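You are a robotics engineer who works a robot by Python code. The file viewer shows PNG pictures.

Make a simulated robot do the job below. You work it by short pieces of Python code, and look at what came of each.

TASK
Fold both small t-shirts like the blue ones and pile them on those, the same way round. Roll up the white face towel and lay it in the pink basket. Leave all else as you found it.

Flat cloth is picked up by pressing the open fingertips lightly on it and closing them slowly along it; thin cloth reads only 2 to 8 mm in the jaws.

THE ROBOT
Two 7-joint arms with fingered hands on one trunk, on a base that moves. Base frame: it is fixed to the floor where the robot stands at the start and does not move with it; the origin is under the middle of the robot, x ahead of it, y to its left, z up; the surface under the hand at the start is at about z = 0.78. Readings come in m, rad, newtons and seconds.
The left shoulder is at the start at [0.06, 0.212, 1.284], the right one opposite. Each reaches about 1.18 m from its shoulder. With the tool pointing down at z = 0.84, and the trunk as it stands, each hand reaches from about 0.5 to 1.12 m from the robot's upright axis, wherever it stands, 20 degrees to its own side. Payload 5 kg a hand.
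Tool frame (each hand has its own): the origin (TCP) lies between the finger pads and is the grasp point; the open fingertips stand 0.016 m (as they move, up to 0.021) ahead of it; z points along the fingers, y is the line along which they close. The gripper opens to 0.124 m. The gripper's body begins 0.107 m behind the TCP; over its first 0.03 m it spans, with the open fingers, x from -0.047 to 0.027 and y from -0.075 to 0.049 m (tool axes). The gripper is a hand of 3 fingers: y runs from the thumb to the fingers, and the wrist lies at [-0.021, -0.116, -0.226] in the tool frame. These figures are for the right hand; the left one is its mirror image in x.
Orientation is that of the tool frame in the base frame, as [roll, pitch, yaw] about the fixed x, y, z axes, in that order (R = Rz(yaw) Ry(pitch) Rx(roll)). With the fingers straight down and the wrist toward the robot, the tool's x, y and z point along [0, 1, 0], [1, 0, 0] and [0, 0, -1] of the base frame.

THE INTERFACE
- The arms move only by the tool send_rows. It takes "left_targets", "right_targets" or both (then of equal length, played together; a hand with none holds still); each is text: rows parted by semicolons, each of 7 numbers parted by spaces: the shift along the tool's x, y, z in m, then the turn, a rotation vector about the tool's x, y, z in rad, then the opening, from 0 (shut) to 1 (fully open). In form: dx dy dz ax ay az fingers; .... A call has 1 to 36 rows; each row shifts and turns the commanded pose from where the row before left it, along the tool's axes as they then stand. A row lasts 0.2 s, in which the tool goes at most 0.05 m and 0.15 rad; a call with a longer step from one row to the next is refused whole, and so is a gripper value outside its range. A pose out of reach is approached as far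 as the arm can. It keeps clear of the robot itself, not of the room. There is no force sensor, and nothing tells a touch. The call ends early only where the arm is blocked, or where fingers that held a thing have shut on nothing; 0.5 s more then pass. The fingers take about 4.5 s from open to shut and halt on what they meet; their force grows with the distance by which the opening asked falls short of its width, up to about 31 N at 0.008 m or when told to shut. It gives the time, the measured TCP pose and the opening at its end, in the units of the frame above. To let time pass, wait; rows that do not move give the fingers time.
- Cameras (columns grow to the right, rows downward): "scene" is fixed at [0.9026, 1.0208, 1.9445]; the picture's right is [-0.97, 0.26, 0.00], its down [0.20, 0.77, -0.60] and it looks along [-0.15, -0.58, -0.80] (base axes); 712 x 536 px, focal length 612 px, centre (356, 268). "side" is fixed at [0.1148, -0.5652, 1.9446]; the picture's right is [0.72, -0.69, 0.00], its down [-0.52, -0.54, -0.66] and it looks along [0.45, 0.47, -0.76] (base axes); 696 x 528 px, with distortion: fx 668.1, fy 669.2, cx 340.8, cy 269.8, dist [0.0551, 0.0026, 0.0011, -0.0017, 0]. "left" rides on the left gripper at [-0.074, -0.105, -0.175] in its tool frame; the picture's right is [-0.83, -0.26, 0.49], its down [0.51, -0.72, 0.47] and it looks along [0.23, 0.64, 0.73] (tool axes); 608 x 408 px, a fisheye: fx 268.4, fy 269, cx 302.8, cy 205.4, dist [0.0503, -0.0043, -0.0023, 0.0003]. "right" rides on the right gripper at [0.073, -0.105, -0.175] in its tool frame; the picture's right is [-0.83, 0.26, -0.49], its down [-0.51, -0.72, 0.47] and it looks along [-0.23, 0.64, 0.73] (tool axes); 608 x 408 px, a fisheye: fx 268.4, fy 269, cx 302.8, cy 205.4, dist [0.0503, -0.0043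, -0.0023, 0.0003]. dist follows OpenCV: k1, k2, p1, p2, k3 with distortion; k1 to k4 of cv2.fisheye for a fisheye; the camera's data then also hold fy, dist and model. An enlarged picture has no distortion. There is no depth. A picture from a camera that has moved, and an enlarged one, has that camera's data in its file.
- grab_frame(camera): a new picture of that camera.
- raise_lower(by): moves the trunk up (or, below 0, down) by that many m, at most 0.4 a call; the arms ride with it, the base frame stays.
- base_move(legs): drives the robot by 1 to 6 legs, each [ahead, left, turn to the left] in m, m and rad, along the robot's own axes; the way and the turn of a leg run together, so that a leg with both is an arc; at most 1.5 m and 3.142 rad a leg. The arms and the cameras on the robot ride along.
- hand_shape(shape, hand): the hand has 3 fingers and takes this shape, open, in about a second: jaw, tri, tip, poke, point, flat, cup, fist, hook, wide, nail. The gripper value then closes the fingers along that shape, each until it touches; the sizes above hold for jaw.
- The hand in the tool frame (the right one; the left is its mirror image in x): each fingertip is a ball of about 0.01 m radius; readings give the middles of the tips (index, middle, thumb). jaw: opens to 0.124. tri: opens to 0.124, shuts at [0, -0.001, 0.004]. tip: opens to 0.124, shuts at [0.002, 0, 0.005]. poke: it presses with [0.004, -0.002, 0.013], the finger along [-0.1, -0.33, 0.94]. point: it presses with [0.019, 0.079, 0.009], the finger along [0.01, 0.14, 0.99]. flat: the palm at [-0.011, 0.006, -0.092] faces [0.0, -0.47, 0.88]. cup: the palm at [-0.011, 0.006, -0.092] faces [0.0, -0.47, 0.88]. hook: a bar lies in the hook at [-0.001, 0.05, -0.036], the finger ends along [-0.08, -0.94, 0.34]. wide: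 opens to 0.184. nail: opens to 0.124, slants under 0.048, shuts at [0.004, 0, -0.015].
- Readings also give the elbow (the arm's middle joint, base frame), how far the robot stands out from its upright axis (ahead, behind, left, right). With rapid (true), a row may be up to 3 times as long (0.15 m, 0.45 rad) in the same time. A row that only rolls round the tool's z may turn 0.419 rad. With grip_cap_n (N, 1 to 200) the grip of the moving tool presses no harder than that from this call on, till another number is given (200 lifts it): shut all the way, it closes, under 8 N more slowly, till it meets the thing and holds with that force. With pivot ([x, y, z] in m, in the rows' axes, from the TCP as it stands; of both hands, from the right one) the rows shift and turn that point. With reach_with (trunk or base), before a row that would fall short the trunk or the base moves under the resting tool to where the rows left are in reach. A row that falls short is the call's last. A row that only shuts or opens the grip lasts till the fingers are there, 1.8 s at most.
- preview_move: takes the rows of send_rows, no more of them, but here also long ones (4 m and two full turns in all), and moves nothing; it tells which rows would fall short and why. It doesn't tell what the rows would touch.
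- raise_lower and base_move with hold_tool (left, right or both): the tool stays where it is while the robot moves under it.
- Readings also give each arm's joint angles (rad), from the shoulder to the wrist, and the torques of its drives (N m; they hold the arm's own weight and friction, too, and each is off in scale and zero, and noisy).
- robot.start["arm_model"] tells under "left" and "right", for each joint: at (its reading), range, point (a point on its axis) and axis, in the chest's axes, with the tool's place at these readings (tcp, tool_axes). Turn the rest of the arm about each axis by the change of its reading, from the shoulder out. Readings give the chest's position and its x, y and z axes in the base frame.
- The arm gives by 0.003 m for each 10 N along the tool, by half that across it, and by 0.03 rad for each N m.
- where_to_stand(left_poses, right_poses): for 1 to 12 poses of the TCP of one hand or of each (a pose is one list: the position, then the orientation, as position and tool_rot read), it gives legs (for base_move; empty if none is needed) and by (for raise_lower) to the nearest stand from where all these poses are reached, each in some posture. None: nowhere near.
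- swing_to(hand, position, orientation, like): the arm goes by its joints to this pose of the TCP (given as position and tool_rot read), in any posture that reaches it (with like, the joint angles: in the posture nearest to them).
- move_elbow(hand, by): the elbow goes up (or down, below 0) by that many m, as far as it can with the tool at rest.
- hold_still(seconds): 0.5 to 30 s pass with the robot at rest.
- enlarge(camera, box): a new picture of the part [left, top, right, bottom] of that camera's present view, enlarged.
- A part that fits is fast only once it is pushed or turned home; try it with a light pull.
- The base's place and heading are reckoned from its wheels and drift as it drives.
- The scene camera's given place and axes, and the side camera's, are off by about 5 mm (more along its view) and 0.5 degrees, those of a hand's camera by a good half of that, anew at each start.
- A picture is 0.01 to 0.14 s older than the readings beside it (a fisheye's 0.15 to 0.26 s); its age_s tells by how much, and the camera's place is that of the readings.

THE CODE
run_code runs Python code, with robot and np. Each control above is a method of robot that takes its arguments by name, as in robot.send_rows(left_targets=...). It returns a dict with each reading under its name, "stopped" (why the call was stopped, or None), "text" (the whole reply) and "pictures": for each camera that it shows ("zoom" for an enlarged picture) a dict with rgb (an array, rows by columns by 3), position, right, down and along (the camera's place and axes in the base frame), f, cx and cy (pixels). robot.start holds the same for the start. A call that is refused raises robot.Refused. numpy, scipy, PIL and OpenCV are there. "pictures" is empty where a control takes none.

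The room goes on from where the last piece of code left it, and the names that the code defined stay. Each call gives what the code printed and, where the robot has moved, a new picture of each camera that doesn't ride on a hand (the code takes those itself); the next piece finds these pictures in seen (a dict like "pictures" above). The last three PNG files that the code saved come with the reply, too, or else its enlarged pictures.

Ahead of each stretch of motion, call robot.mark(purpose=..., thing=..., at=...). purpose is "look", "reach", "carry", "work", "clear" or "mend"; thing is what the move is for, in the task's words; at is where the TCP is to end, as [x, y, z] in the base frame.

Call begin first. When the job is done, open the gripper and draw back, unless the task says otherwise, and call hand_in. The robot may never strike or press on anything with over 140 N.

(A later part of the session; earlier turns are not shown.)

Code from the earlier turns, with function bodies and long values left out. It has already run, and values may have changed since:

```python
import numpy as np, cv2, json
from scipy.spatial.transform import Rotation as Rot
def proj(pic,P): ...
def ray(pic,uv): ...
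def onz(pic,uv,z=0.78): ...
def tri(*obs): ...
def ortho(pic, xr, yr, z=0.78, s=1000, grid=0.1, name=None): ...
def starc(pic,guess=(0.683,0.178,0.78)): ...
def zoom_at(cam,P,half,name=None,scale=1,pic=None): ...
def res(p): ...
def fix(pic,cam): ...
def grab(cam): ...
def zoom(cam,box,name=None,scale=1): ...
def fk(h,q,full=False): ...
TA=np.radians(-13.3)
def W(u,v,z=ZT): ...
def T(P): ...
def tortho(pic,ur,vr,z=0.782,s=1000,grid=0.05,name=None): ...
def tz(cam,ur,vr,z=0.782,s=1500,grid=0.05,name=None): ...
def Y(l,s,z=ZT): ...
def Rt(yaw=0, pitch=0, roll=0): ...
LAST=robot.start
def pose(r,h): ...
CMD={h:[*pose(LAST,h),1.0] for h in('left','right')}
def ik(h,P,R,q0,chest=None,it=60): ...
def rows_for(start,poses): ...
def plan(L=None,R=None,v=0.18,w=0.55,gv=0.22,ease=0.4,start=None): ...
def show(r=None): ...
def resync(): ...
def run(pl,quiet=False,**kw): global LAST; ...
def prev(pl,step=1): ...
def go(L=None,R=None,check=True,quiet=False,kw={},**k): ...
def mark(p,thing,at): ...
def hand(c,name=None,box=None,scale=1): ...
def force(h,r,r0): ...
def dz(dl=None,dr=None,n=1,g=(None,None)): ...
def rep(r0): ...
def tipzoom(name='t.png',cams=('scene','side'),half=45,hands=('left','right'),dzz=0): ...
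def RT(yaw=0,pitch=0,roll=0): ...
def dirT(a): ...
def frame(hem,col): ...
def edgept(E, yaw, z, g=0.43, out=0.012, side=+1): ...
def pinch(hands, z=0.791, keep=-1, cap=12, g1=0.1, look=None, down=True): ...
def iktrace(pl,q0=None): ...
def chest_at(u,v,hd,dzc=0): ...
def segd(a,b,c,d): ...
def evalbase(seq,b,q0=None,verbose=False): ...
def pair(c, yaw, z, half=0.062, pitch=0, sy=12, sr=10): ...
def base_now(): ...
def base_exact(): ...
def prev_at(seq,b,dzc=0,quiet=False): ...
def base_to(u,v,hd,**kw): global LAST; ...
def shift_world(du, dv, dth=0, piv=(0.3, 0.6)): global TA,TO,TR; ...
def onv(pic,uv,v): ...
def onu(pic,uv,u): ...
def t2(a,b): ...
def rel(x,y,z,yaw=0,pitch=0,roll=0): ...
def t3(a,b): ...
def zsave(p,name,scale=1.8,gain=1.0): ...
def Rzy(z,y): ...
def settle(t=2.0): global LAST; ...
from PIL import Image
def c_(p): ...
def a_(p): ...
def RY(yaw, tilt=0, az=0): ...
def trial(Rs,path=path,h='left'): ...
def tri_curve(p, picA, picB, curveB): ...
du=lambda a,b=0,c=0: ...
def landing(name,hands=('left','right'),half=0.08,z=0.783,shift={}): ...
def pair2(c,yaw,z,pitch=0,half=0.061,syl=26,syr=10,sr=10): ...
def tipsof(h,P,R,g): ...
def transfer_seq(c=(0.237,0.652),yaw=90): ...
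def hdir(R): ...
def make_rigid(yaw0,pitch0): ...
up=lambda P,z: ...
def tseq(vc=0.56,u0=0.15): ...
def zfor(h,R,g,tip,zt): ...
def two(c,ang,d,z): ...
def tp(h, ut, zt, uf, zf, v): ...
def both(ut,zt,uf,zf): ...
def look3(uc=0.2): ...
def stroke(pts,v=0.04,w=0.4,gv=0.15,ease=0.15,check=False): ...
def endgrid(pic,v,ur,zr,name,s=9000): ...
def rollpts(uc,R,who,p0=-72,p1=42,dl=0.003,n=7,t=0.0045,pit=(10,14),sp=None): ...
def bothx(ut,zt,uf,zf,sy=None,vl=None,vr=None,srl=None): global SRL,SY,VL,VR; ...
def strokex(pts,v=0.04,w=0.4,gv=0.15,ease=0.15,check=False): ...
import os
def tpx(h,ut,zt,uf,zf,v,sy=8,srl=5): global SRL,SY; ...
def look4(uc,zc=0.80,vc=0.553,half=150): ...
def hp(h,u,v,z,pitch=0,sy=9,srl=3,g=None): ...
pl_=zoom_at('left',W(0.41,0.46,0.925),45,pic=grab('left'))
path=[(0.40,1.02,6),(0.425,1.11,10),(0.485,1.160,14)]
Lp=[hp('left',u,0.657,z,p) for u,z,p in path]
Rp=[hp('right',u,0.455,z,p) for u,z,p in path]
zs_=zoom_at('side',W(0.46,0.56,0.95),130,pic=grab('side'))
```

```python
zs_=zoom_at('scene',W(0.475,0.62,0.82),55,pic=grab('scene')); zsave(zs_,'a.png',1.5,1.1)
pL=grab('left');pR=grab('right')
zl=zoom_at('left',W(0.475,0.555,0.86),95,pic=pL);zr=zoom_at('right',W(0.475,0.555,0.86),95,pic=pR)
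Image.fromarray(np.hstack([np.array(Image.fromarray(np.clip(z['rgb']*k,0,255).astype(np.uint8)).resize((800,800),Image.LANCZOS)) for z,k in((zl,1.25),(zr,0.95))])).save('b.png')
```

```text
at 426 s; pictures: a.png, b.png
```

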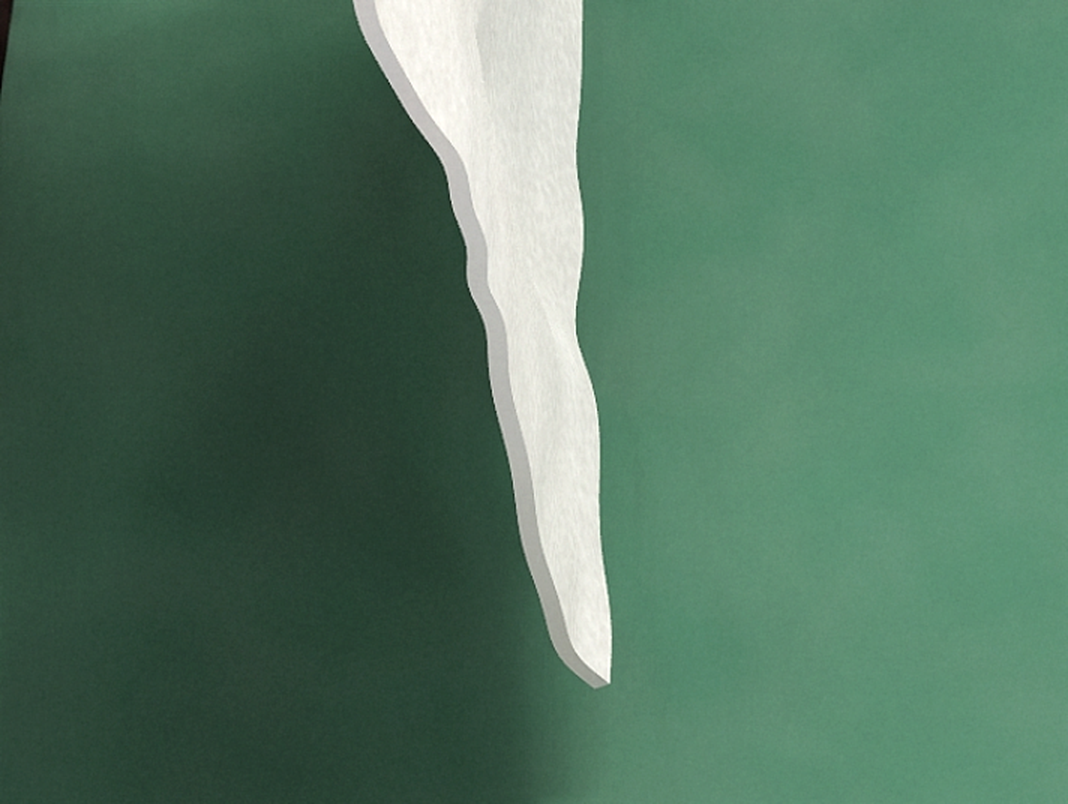

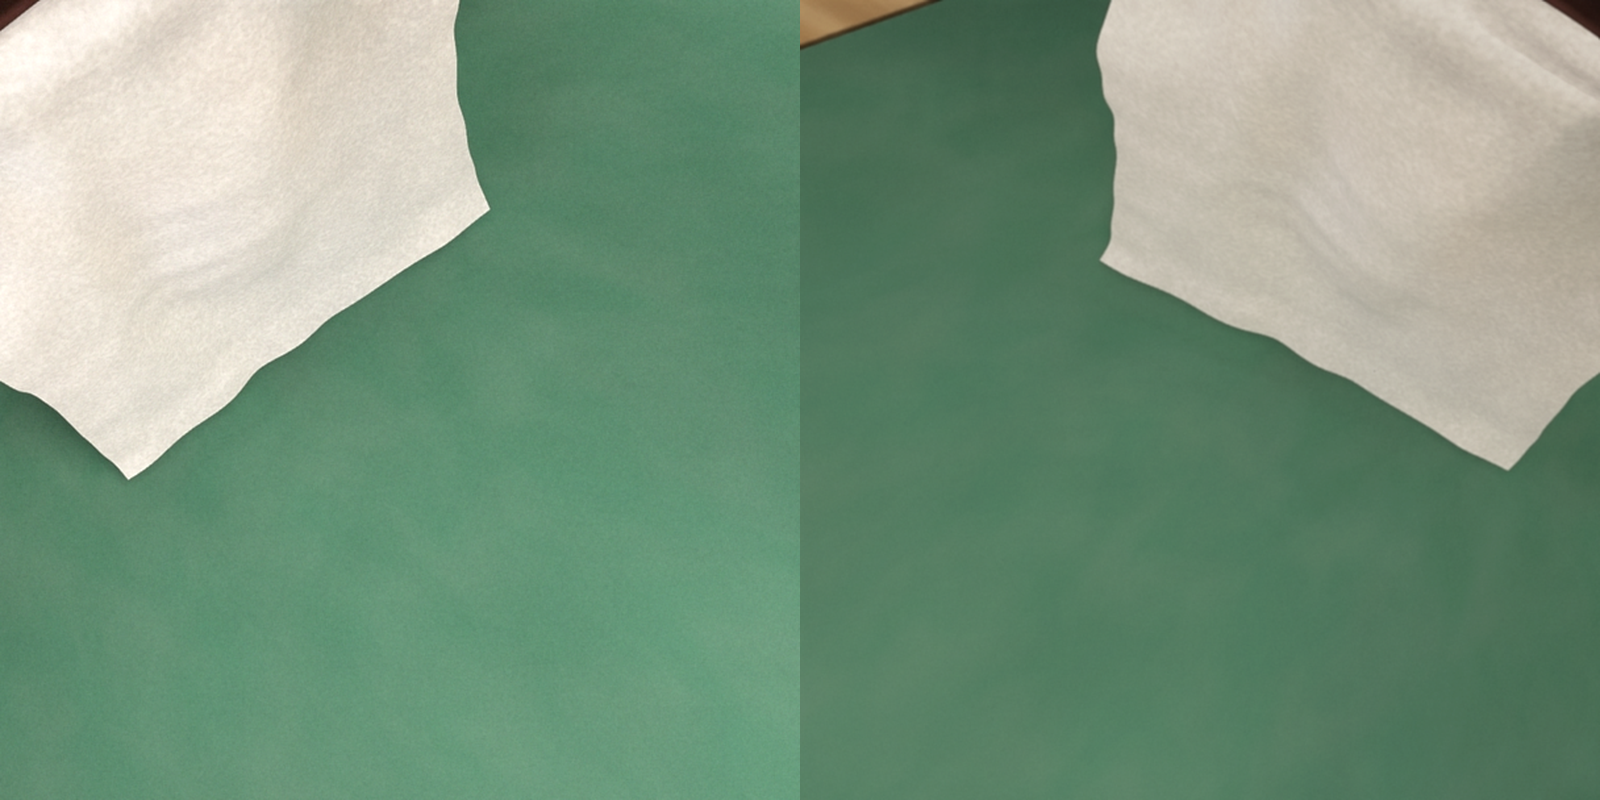

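```python
k=zl['rgb'].shape[1]/800;k2=zr['rgb'].shape[1]/800
for a,b in(((129,479),(301,261)),((489,209),(708,470)),((330,318),(520,368))):
    p,e=tri((zl,np.array(a)*k),(zr,np.array(b)*k2));print(np.round(T(p),4),np.round(e,4))
print(np.round(onv(zs_,np.array((600,686))/1.5,0.70),4))
```

```text
[0.4623 0.6885 0.7884] [0.0024 0.0024]
[0.4786 0.4038 0.7995] [0.0037 0.0037]
[0.4508 0.5364 0.8801] [0.0035 0.0035]
[0.4584 0.7    0.8174]
at 426 s; pictures: none, as the robot has not moved
```

```python
path=[(0.515,1.170,14),(0.520,1.160,14),(0.480,1.143,13),(0.425,1.115,11),(0.355,1.055,9),(0.285,0.975,8),(0.225,0.900,8)]
Lp=[hp('left',u,0.660,z,p) for u,z,p in path];Rp=[hp('right',u,0.458,z,p) for u,z,p in path]
mark('carry','white face towel',W(0.225,0.559,0.90))
go(Lp,Rp,v=[0.07,0.05,0.14,0.18,0.18,0.18,0.15],ease=0.4,quiet=True);rep(LAST)
p=tz('scene',(0.12,0.58),(0.36,0.76),0.781,2200,0.02,'a.png')
zs_=zoom_at('scene',W(0.25,0.62,0.85),60,pic=grab('scene')); zsave(zs_,'b.png',1.5,1.0)
```

```text
18 rows; every row is in reach
left cmd 0.9000 z 0.8988 tips [0.8955 0.8966 0.8949] w 0.0054 F [0. 0. 0.] [0. 0. 0. 0. 0. 0. 0.]
right cmd 0.9000 z 0.9000 tips [0.8972 0.8957 0.8953] w 0.0078 F [0. 0. 0.] [0. 0. 0. 0. 0. 0. 0.]
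at 430 s; pictures: scene, side, a.png, b.png
```

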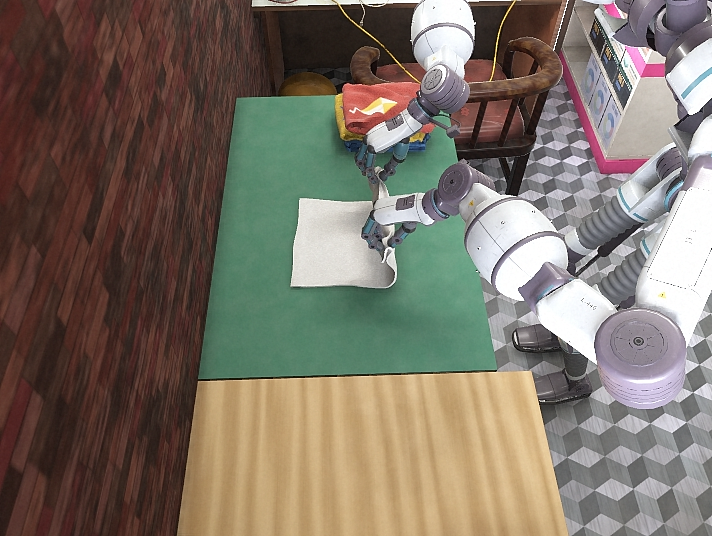

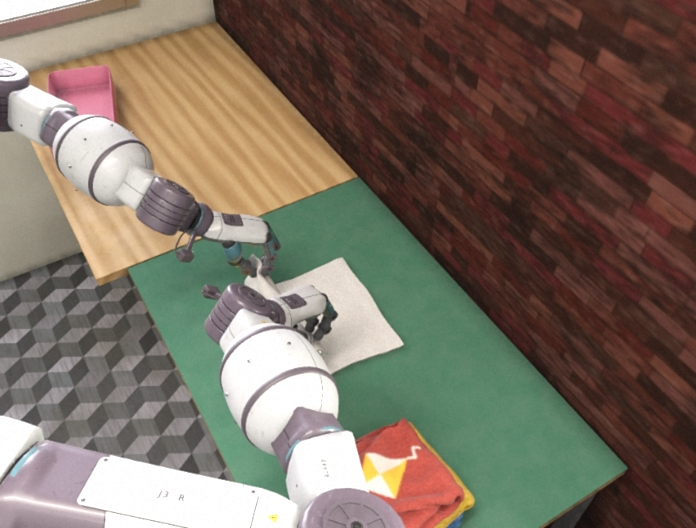

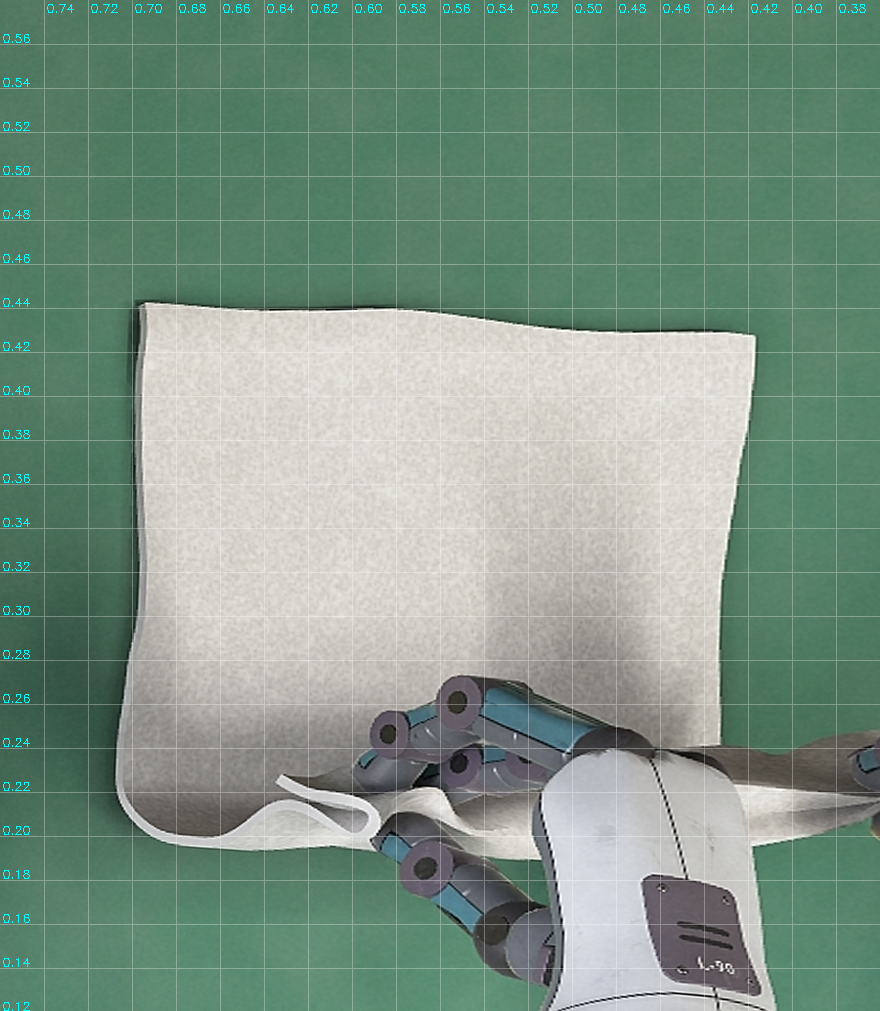

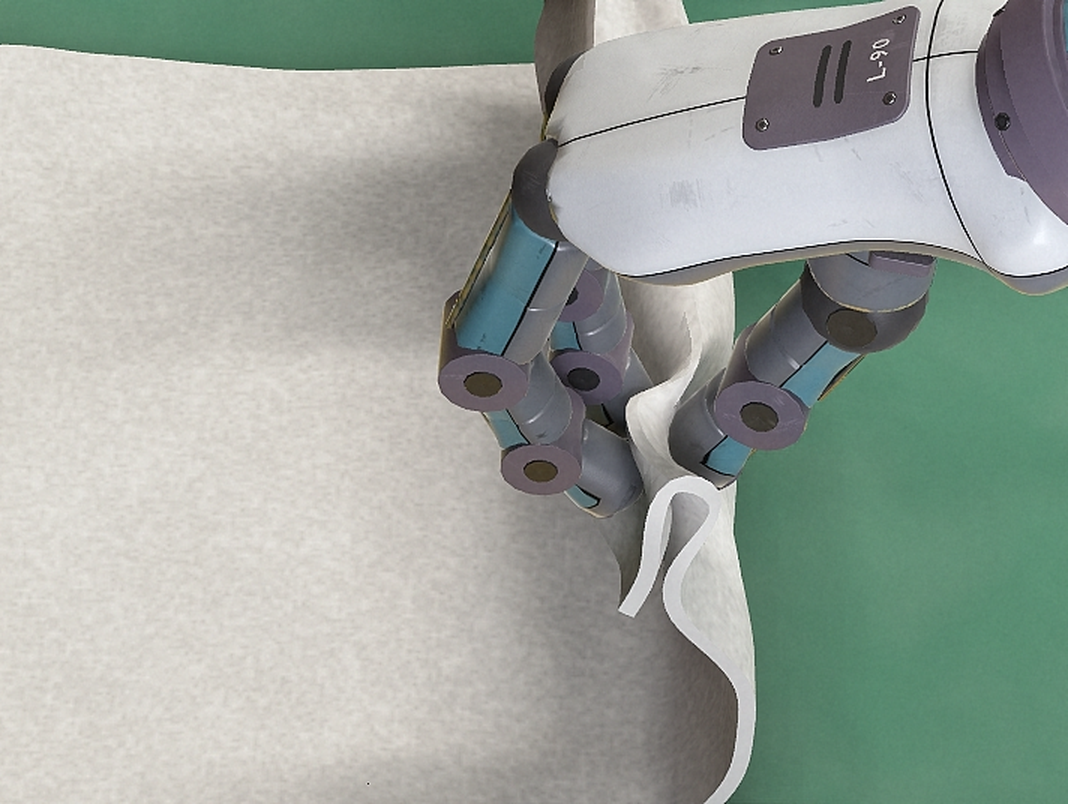

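```python
zs_=zoom_at('scene',W(0.225,0.47,0.89),35,pic=grab('scene')); zsave(zs_,'a.png',1.5,1.1)
ims=[]
for h in('left','right'):
    z=zoom_at(h,W(0.225,0.559,0.875),150,pic=grab(h)); ims.append(np.array(Image.fromarray(np.clip(z['rgb']*(1.25 if h=='left' else 0.95),0,255).astype(np.uint8)).resize((850,850),Image.LANCZOS)))
Image.fromarray(np.hstack(ims)).save('b.png')
zs_=zoom_at('side',W(0.225,0.56,0.87),70,pic=grab('side')); zsave(zs_,'c.png',1.5,1.0)
path=[(0.17,0.86,4),(0.125,0.832,-5),(0.135,0.822,-22),(0.16,0.812,-33)]
Lp=[hp('left',u,0.660,z,p) for u,z,p in path];Rp=[hp('right',u,0.458,z,p) for u,z,p in path]
b=bothx(0.105,0.7875,0.175,0.805,8,0.655,0.463,3)
prev(plan(Lp+[b[0]],Rp+[b[1]],v=0.1))
print(LAST['text'])
```

```text
22 rows; every row is in reach
time_s: 429.7
left_position: [0.6234, 0.2033, 0.8988]
left_tool_rot: [3.005, 0.024, 1.18]
left_grip_width: 0.0054
left_shape: jaw
left_fingertips: [[-0.0083, 0.0119, 0.0052], [0.0163, 0.0129, 0.0036], [0.0004, -0.0113, 0.0024]]
left_joint angles: [1.559, 0.976, -1.552, 2.224, 0.454, -1.121, 1.29]
left_joint torques: [30.58, 5.16, 14.61, 3.58, -1.21, 0.5, 0.36]
left_elbow: [0.414, 0.7131, 1.169]
right_position: [0.5768, 0.0053, 0.9]
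right_tool_rot: [3.009, -0.028, 1.496]
right_grip_width: 0.0078
right_shape: jaw
right_fingertips: [[0.0077, 0.0134, 0.0048], [-0.0146, 0.0143, 0.0058], [0.0012, -0.0102, 0.0034]]
right_joint angles: [1.773, 0.836, -1.805, 2.236, 0.428, -1.243, 1.578]
right_joint torques: [36.06, 2.49, 16.66, 7.77, -0.84, -0.18, 0.6]
right_elbow: [0.2701, -0.41, 1.2109]
left joints allow a turn about the tool's z of: [4.189, -1.745]
right joints allow a turn about the tool's z of: [1.571, -1.047]
trunk travel left (down, up): [-0.477, 0.087]
robot x, y, heading: [-0.0178, 0.1979, -0.185]
stands out: [0.69, 0.26, 0.66, 0.63]
chest position: [0.0189, 0.1895, 1.2942]
chest axes: [[0.9066, -0.1694, -0.3865], [0.1837, 0.983, 0.0], [0.3799, -0.071, 0.9223]]
at 430 s; pictures: scene, side, a.png, b.png, c.png
```

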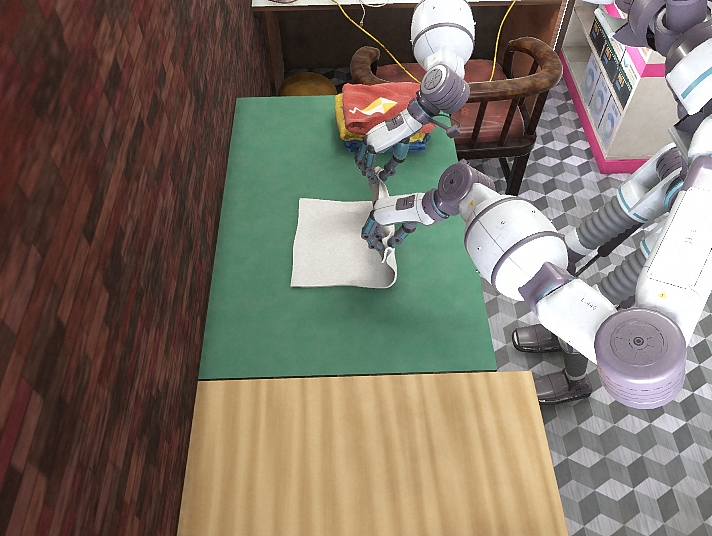

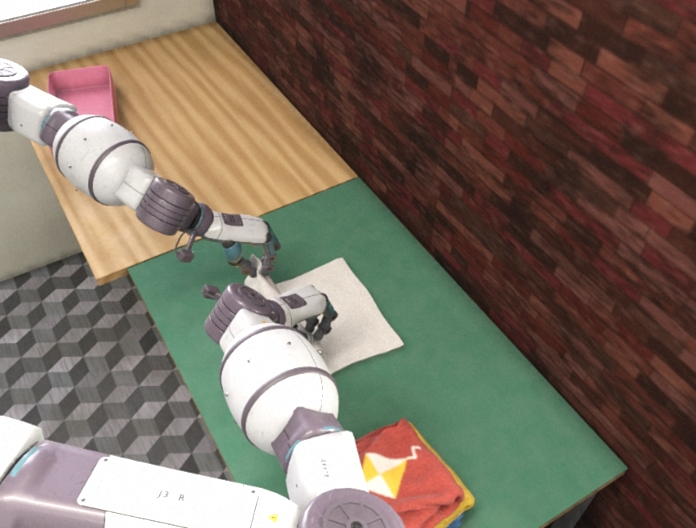

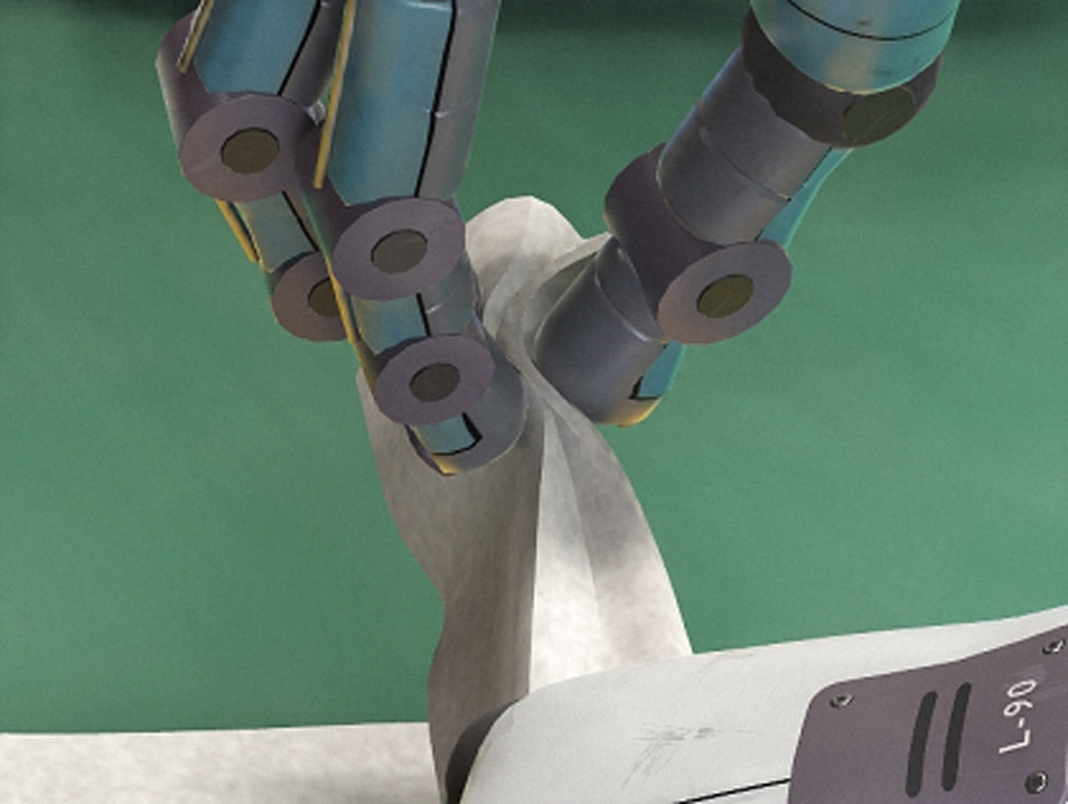

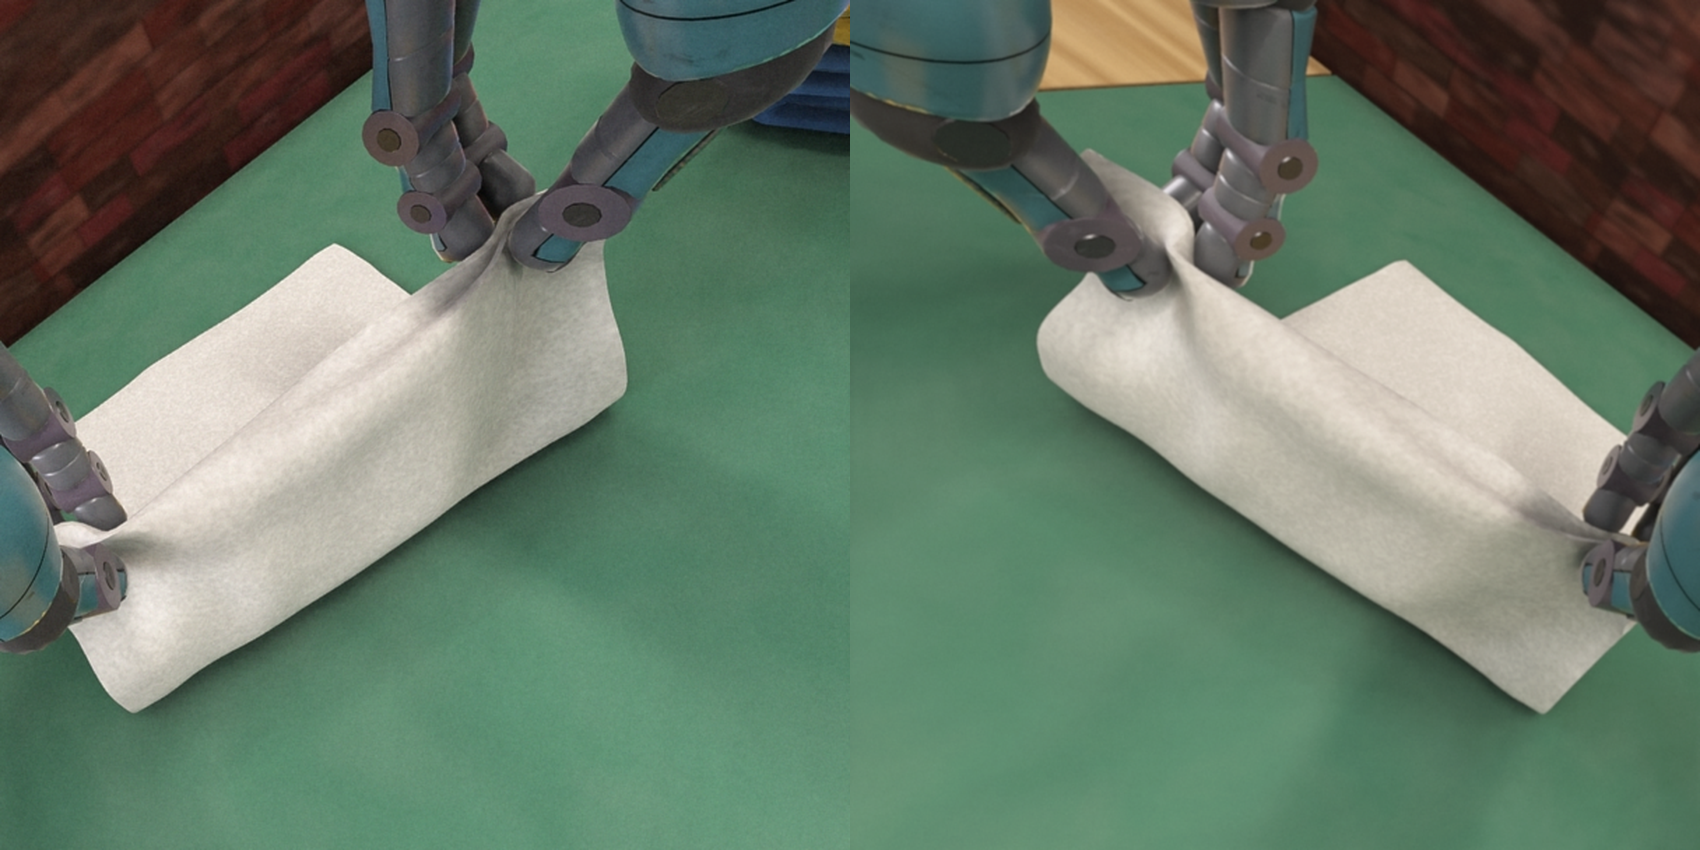

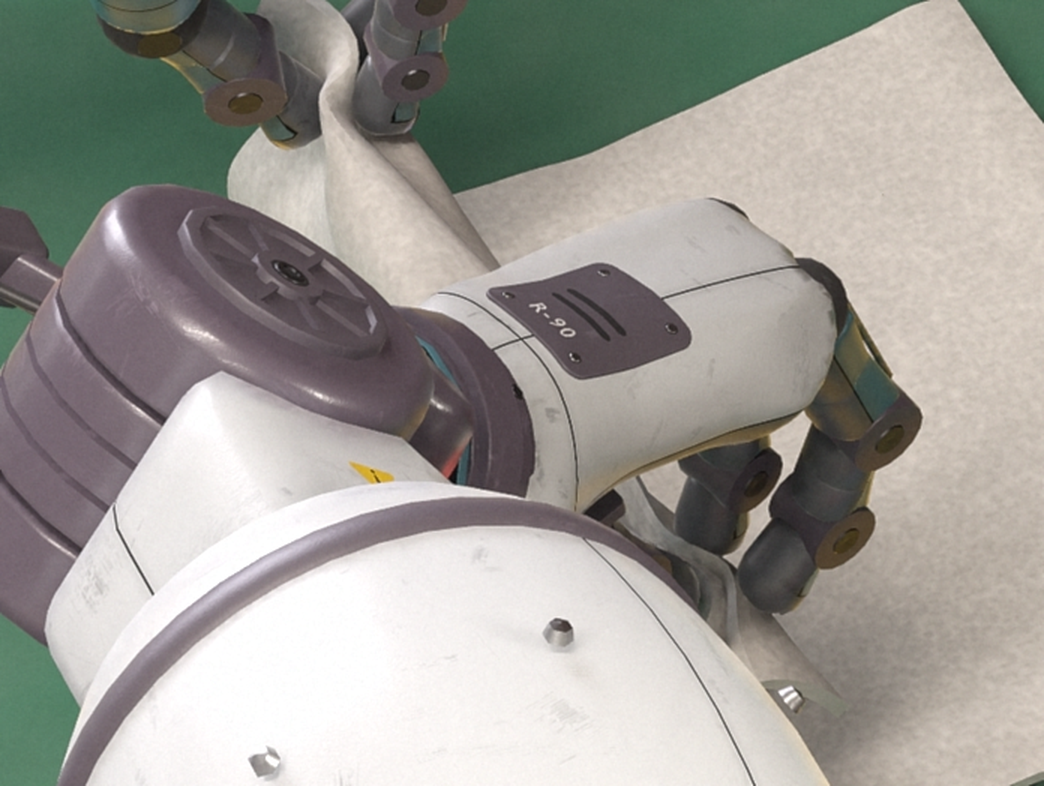

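```python
Lp=[hp('left',u,0.660,z,p,sy) for u,z,p,sy in[(0.170,0.862,2,9),(0.128,0.834,-14,10),(0.136,0.820,-28,12),(0.154,0.808,-34,13)]]
Rp=[hp('right',u,0.458,z,p,sy) for u,z,p,sy in[(0.165,0.866,0,9),(0.121,0.838,-20,10),(0.130,0.823,-32,12),(0.156,0.808,-35,13)]]
print(np.round(tipsof('left',Lp[-1][0],Lp[-1][1],0.04),4))
mark('work','white face towel',W(0.155,0.559,0.808))
go(Lp,Rp,v=[0.10,0.08,0.05,0.04],w=0.45,ease=0.3,quiet=True);rep(LAST)
look4(0.155,0.805)
zs_=zoom_at('scene',W(0.155,0.47,0.80),35,pic=grab('scene')); zsave(zs_,'c.png',1.5,1.1)
```

```text
[[0.1603 0.6486 0.7983]
 [0.1641 0.6719 0.7942]
 [0.1415 0.6627 0.8122]]
16 rows; every row is in reach
left cmd 0.8080 z 0.8078 tips [0.7984 0.7951 0.812 ] w 0.0051 F [0. 0. 0.] [0. 0. 0. 0. 0. 0. 0.]
right cmd 0.8080 z 0.8086 tips [0.8006 0.795  0.812 ] w 0.0073 F [0. 0. 0.] [0. 0. 0. 0. 0. 0. 0.]
at 434 s; pictures: scene, side, a.png, b.png, c.png
```

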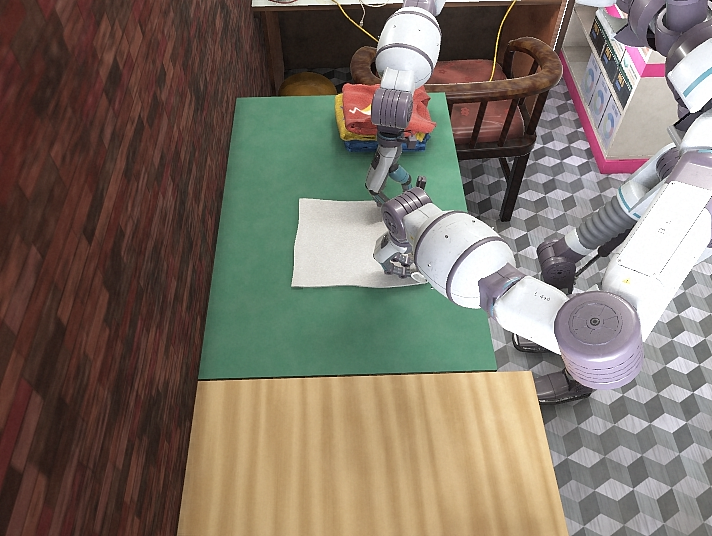

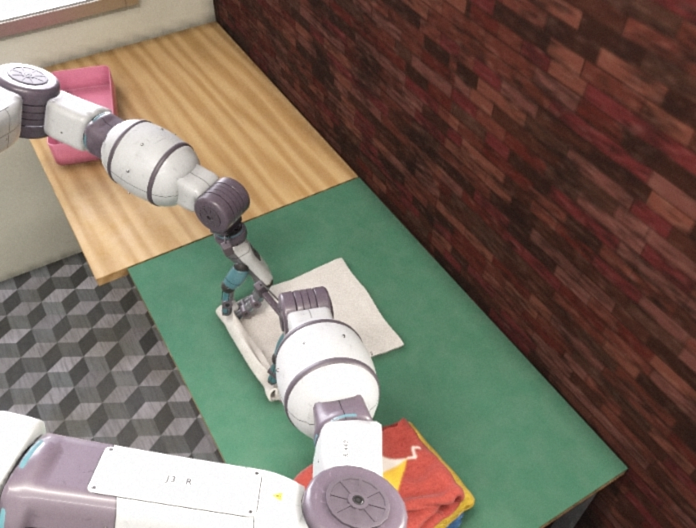

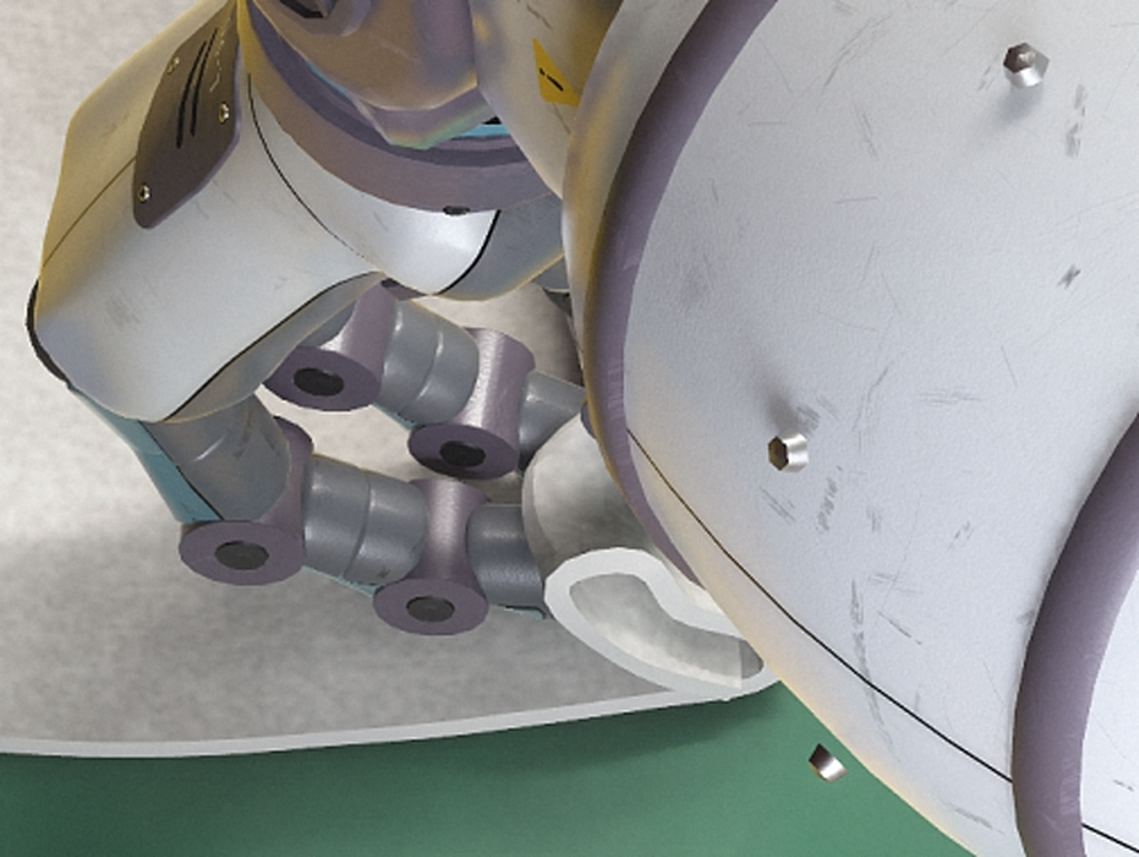

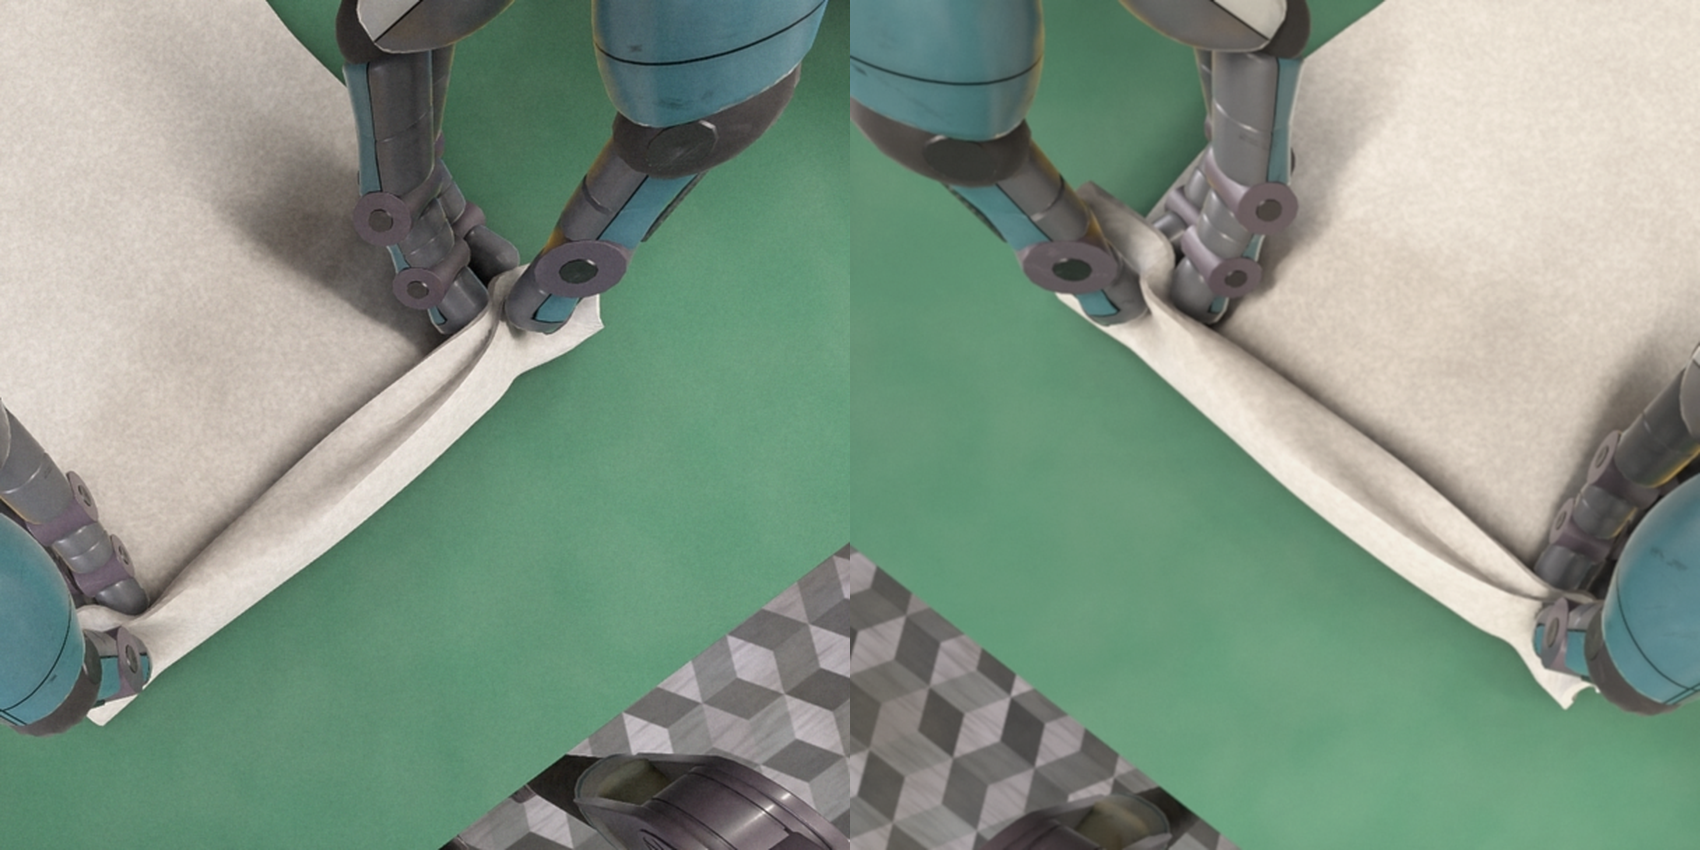

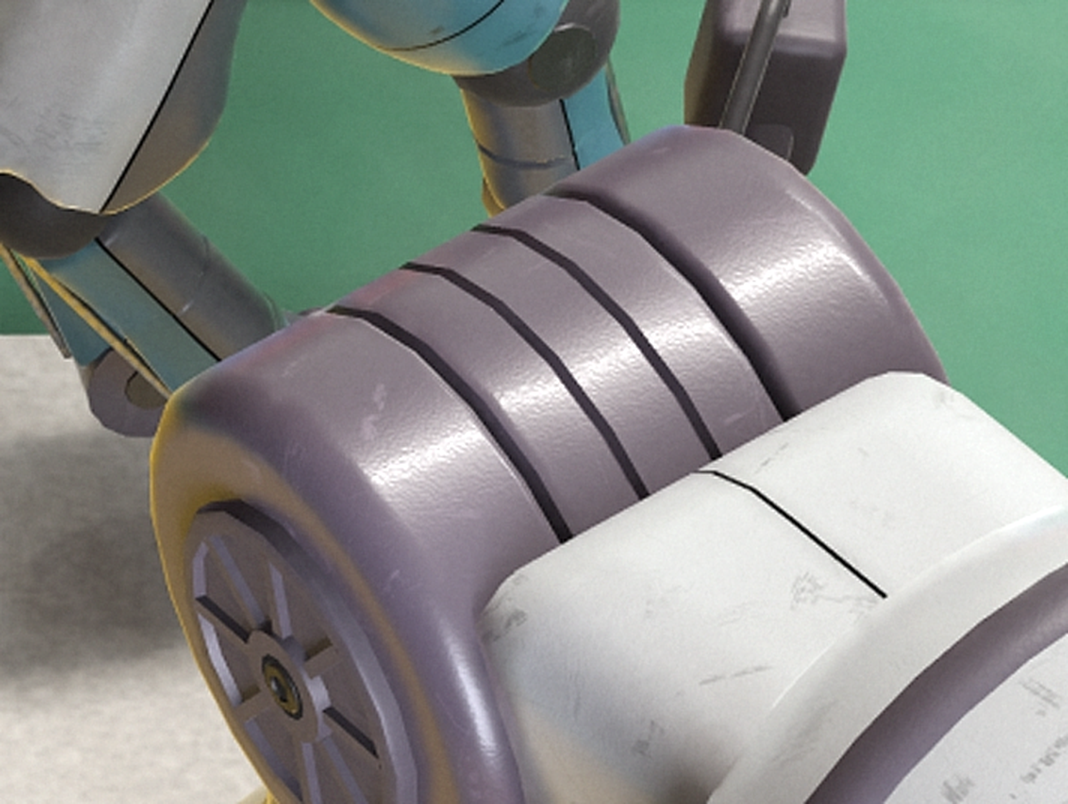

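```python
zs_=zoom_at('side',W(0.14,0.47,0.795),40,pic=grab('side')); zsave(zs_,'a.png',1.5,1.0)
zs2=zoom_at('side',W(0.14,0.60,0.795),55,pic=grab('side')); zsave(zs2,'c.png',1.5,1.0)
def hortho(ur,vr,z,name,s=3500):
    ims=[]
    for h in('left','right'):
        p=zoom_at(h,W(np.mean(ur),np.mean(vr),z),185,pic=grab(h))
        tortho(p,ur,vr,z,s,0.02,'tmp.png');ims.append(np.array(Image.open('tmp.png').convert('RGB')))
    os.remove('tmp.png');Image.fromarray(np.vstack(ims)).save(name)
hortho((0.08,0.22),(0.39,0.73),0.79,'b.png')
```

```text
at 434 s; pictures: a.png, c.png, b.png
```

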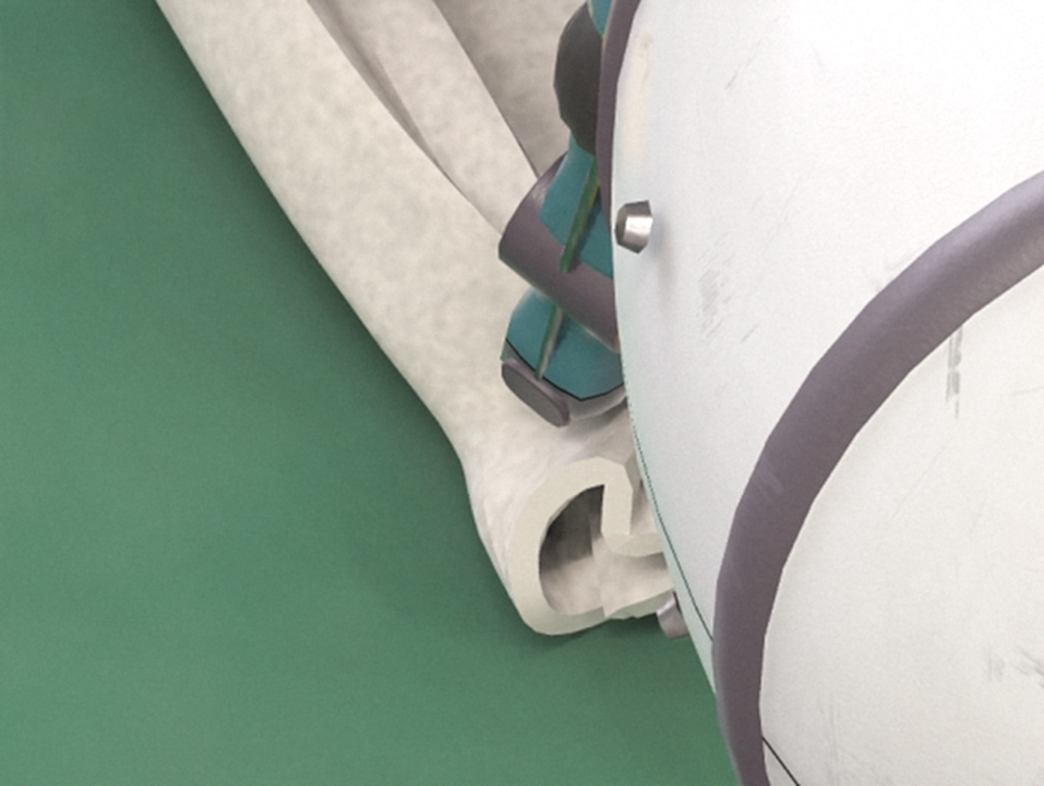

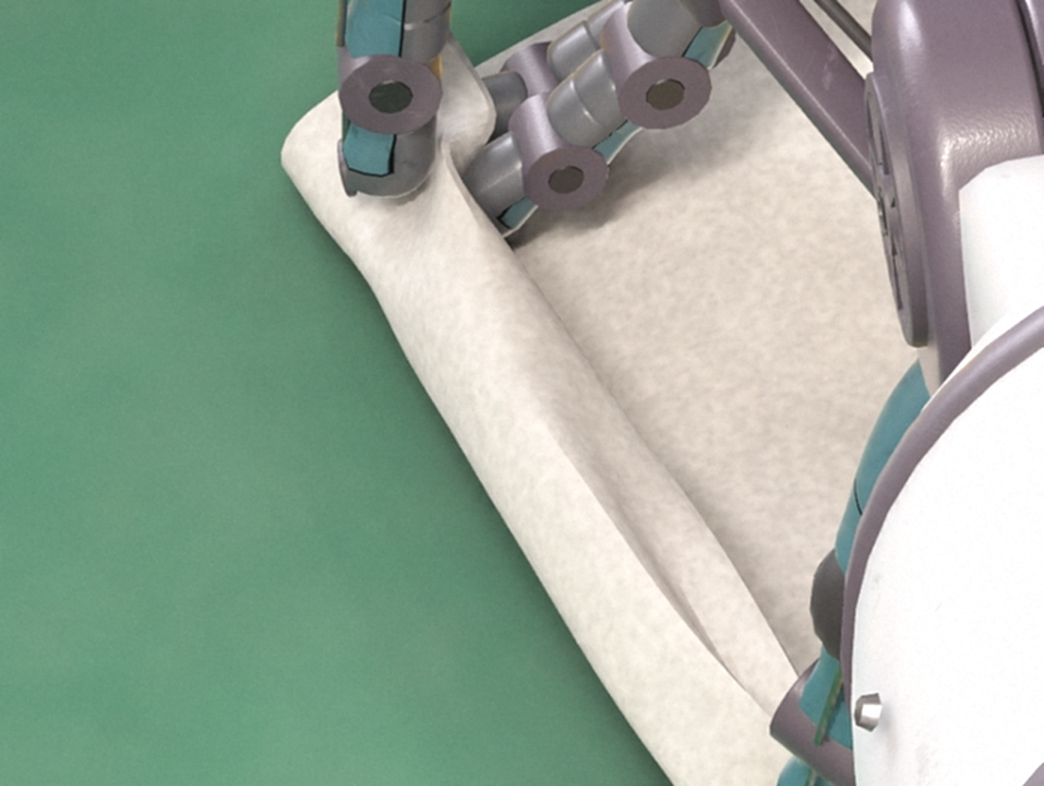

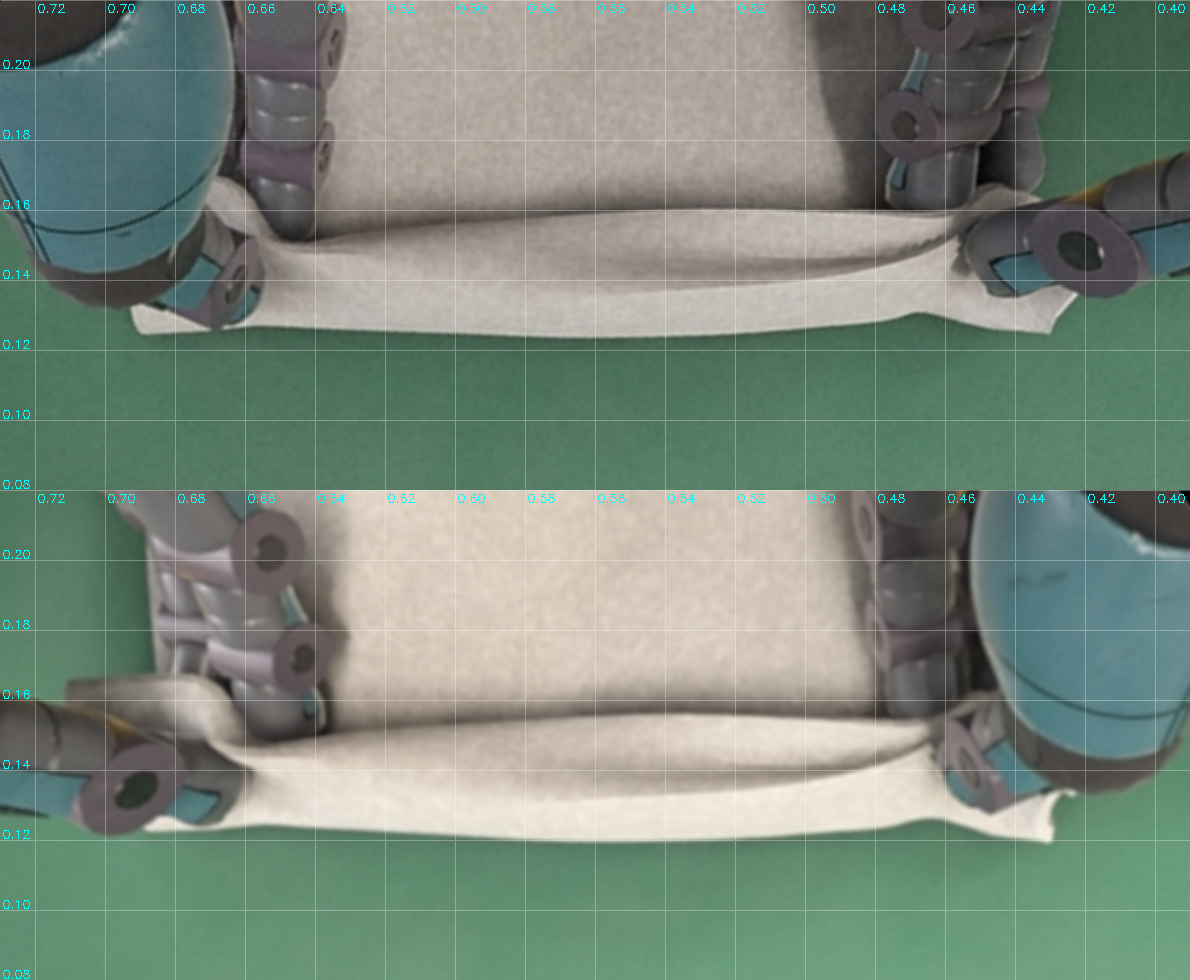

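```python
VL,VR=0.659,0.459
mark('work','white face towel',W(0.162,0.559,0.808))
pts=[(0.141,0.807,0.172,0.796,12,0.659,0.459,3),(0.140,0.8015,0.188,0.798,10,0.659,0.459,3),(0.139,0.8005,0.188,0.812,9,0.659,0.459,3)]
strokex(pts,v=0.035,w=0.4,gv=0.12,check=True);rep(LAST)
look4(0.155,0.80)
hortho((0.08,0.22),(0.39,0.73),0.792,'c.png')
```

```text
14 rows; every row is in reach
left cmd 0.8114 z 0.8107 tips [0.8122 0.8112 0.8011] w 0.0302 F [0. 0. 0.] [0. 0. 0. 0. 0. 0. 0.]
right cmd 0.8104 z 0.8107 tips [0.8118 0.8122 0.801 ] w 0.0294 F [0. 0. 0.] [0. 0. 0. 0. 0. 0. 0.]
at 438 s; pictures: scene, side, a.png, b.png, c.png
```

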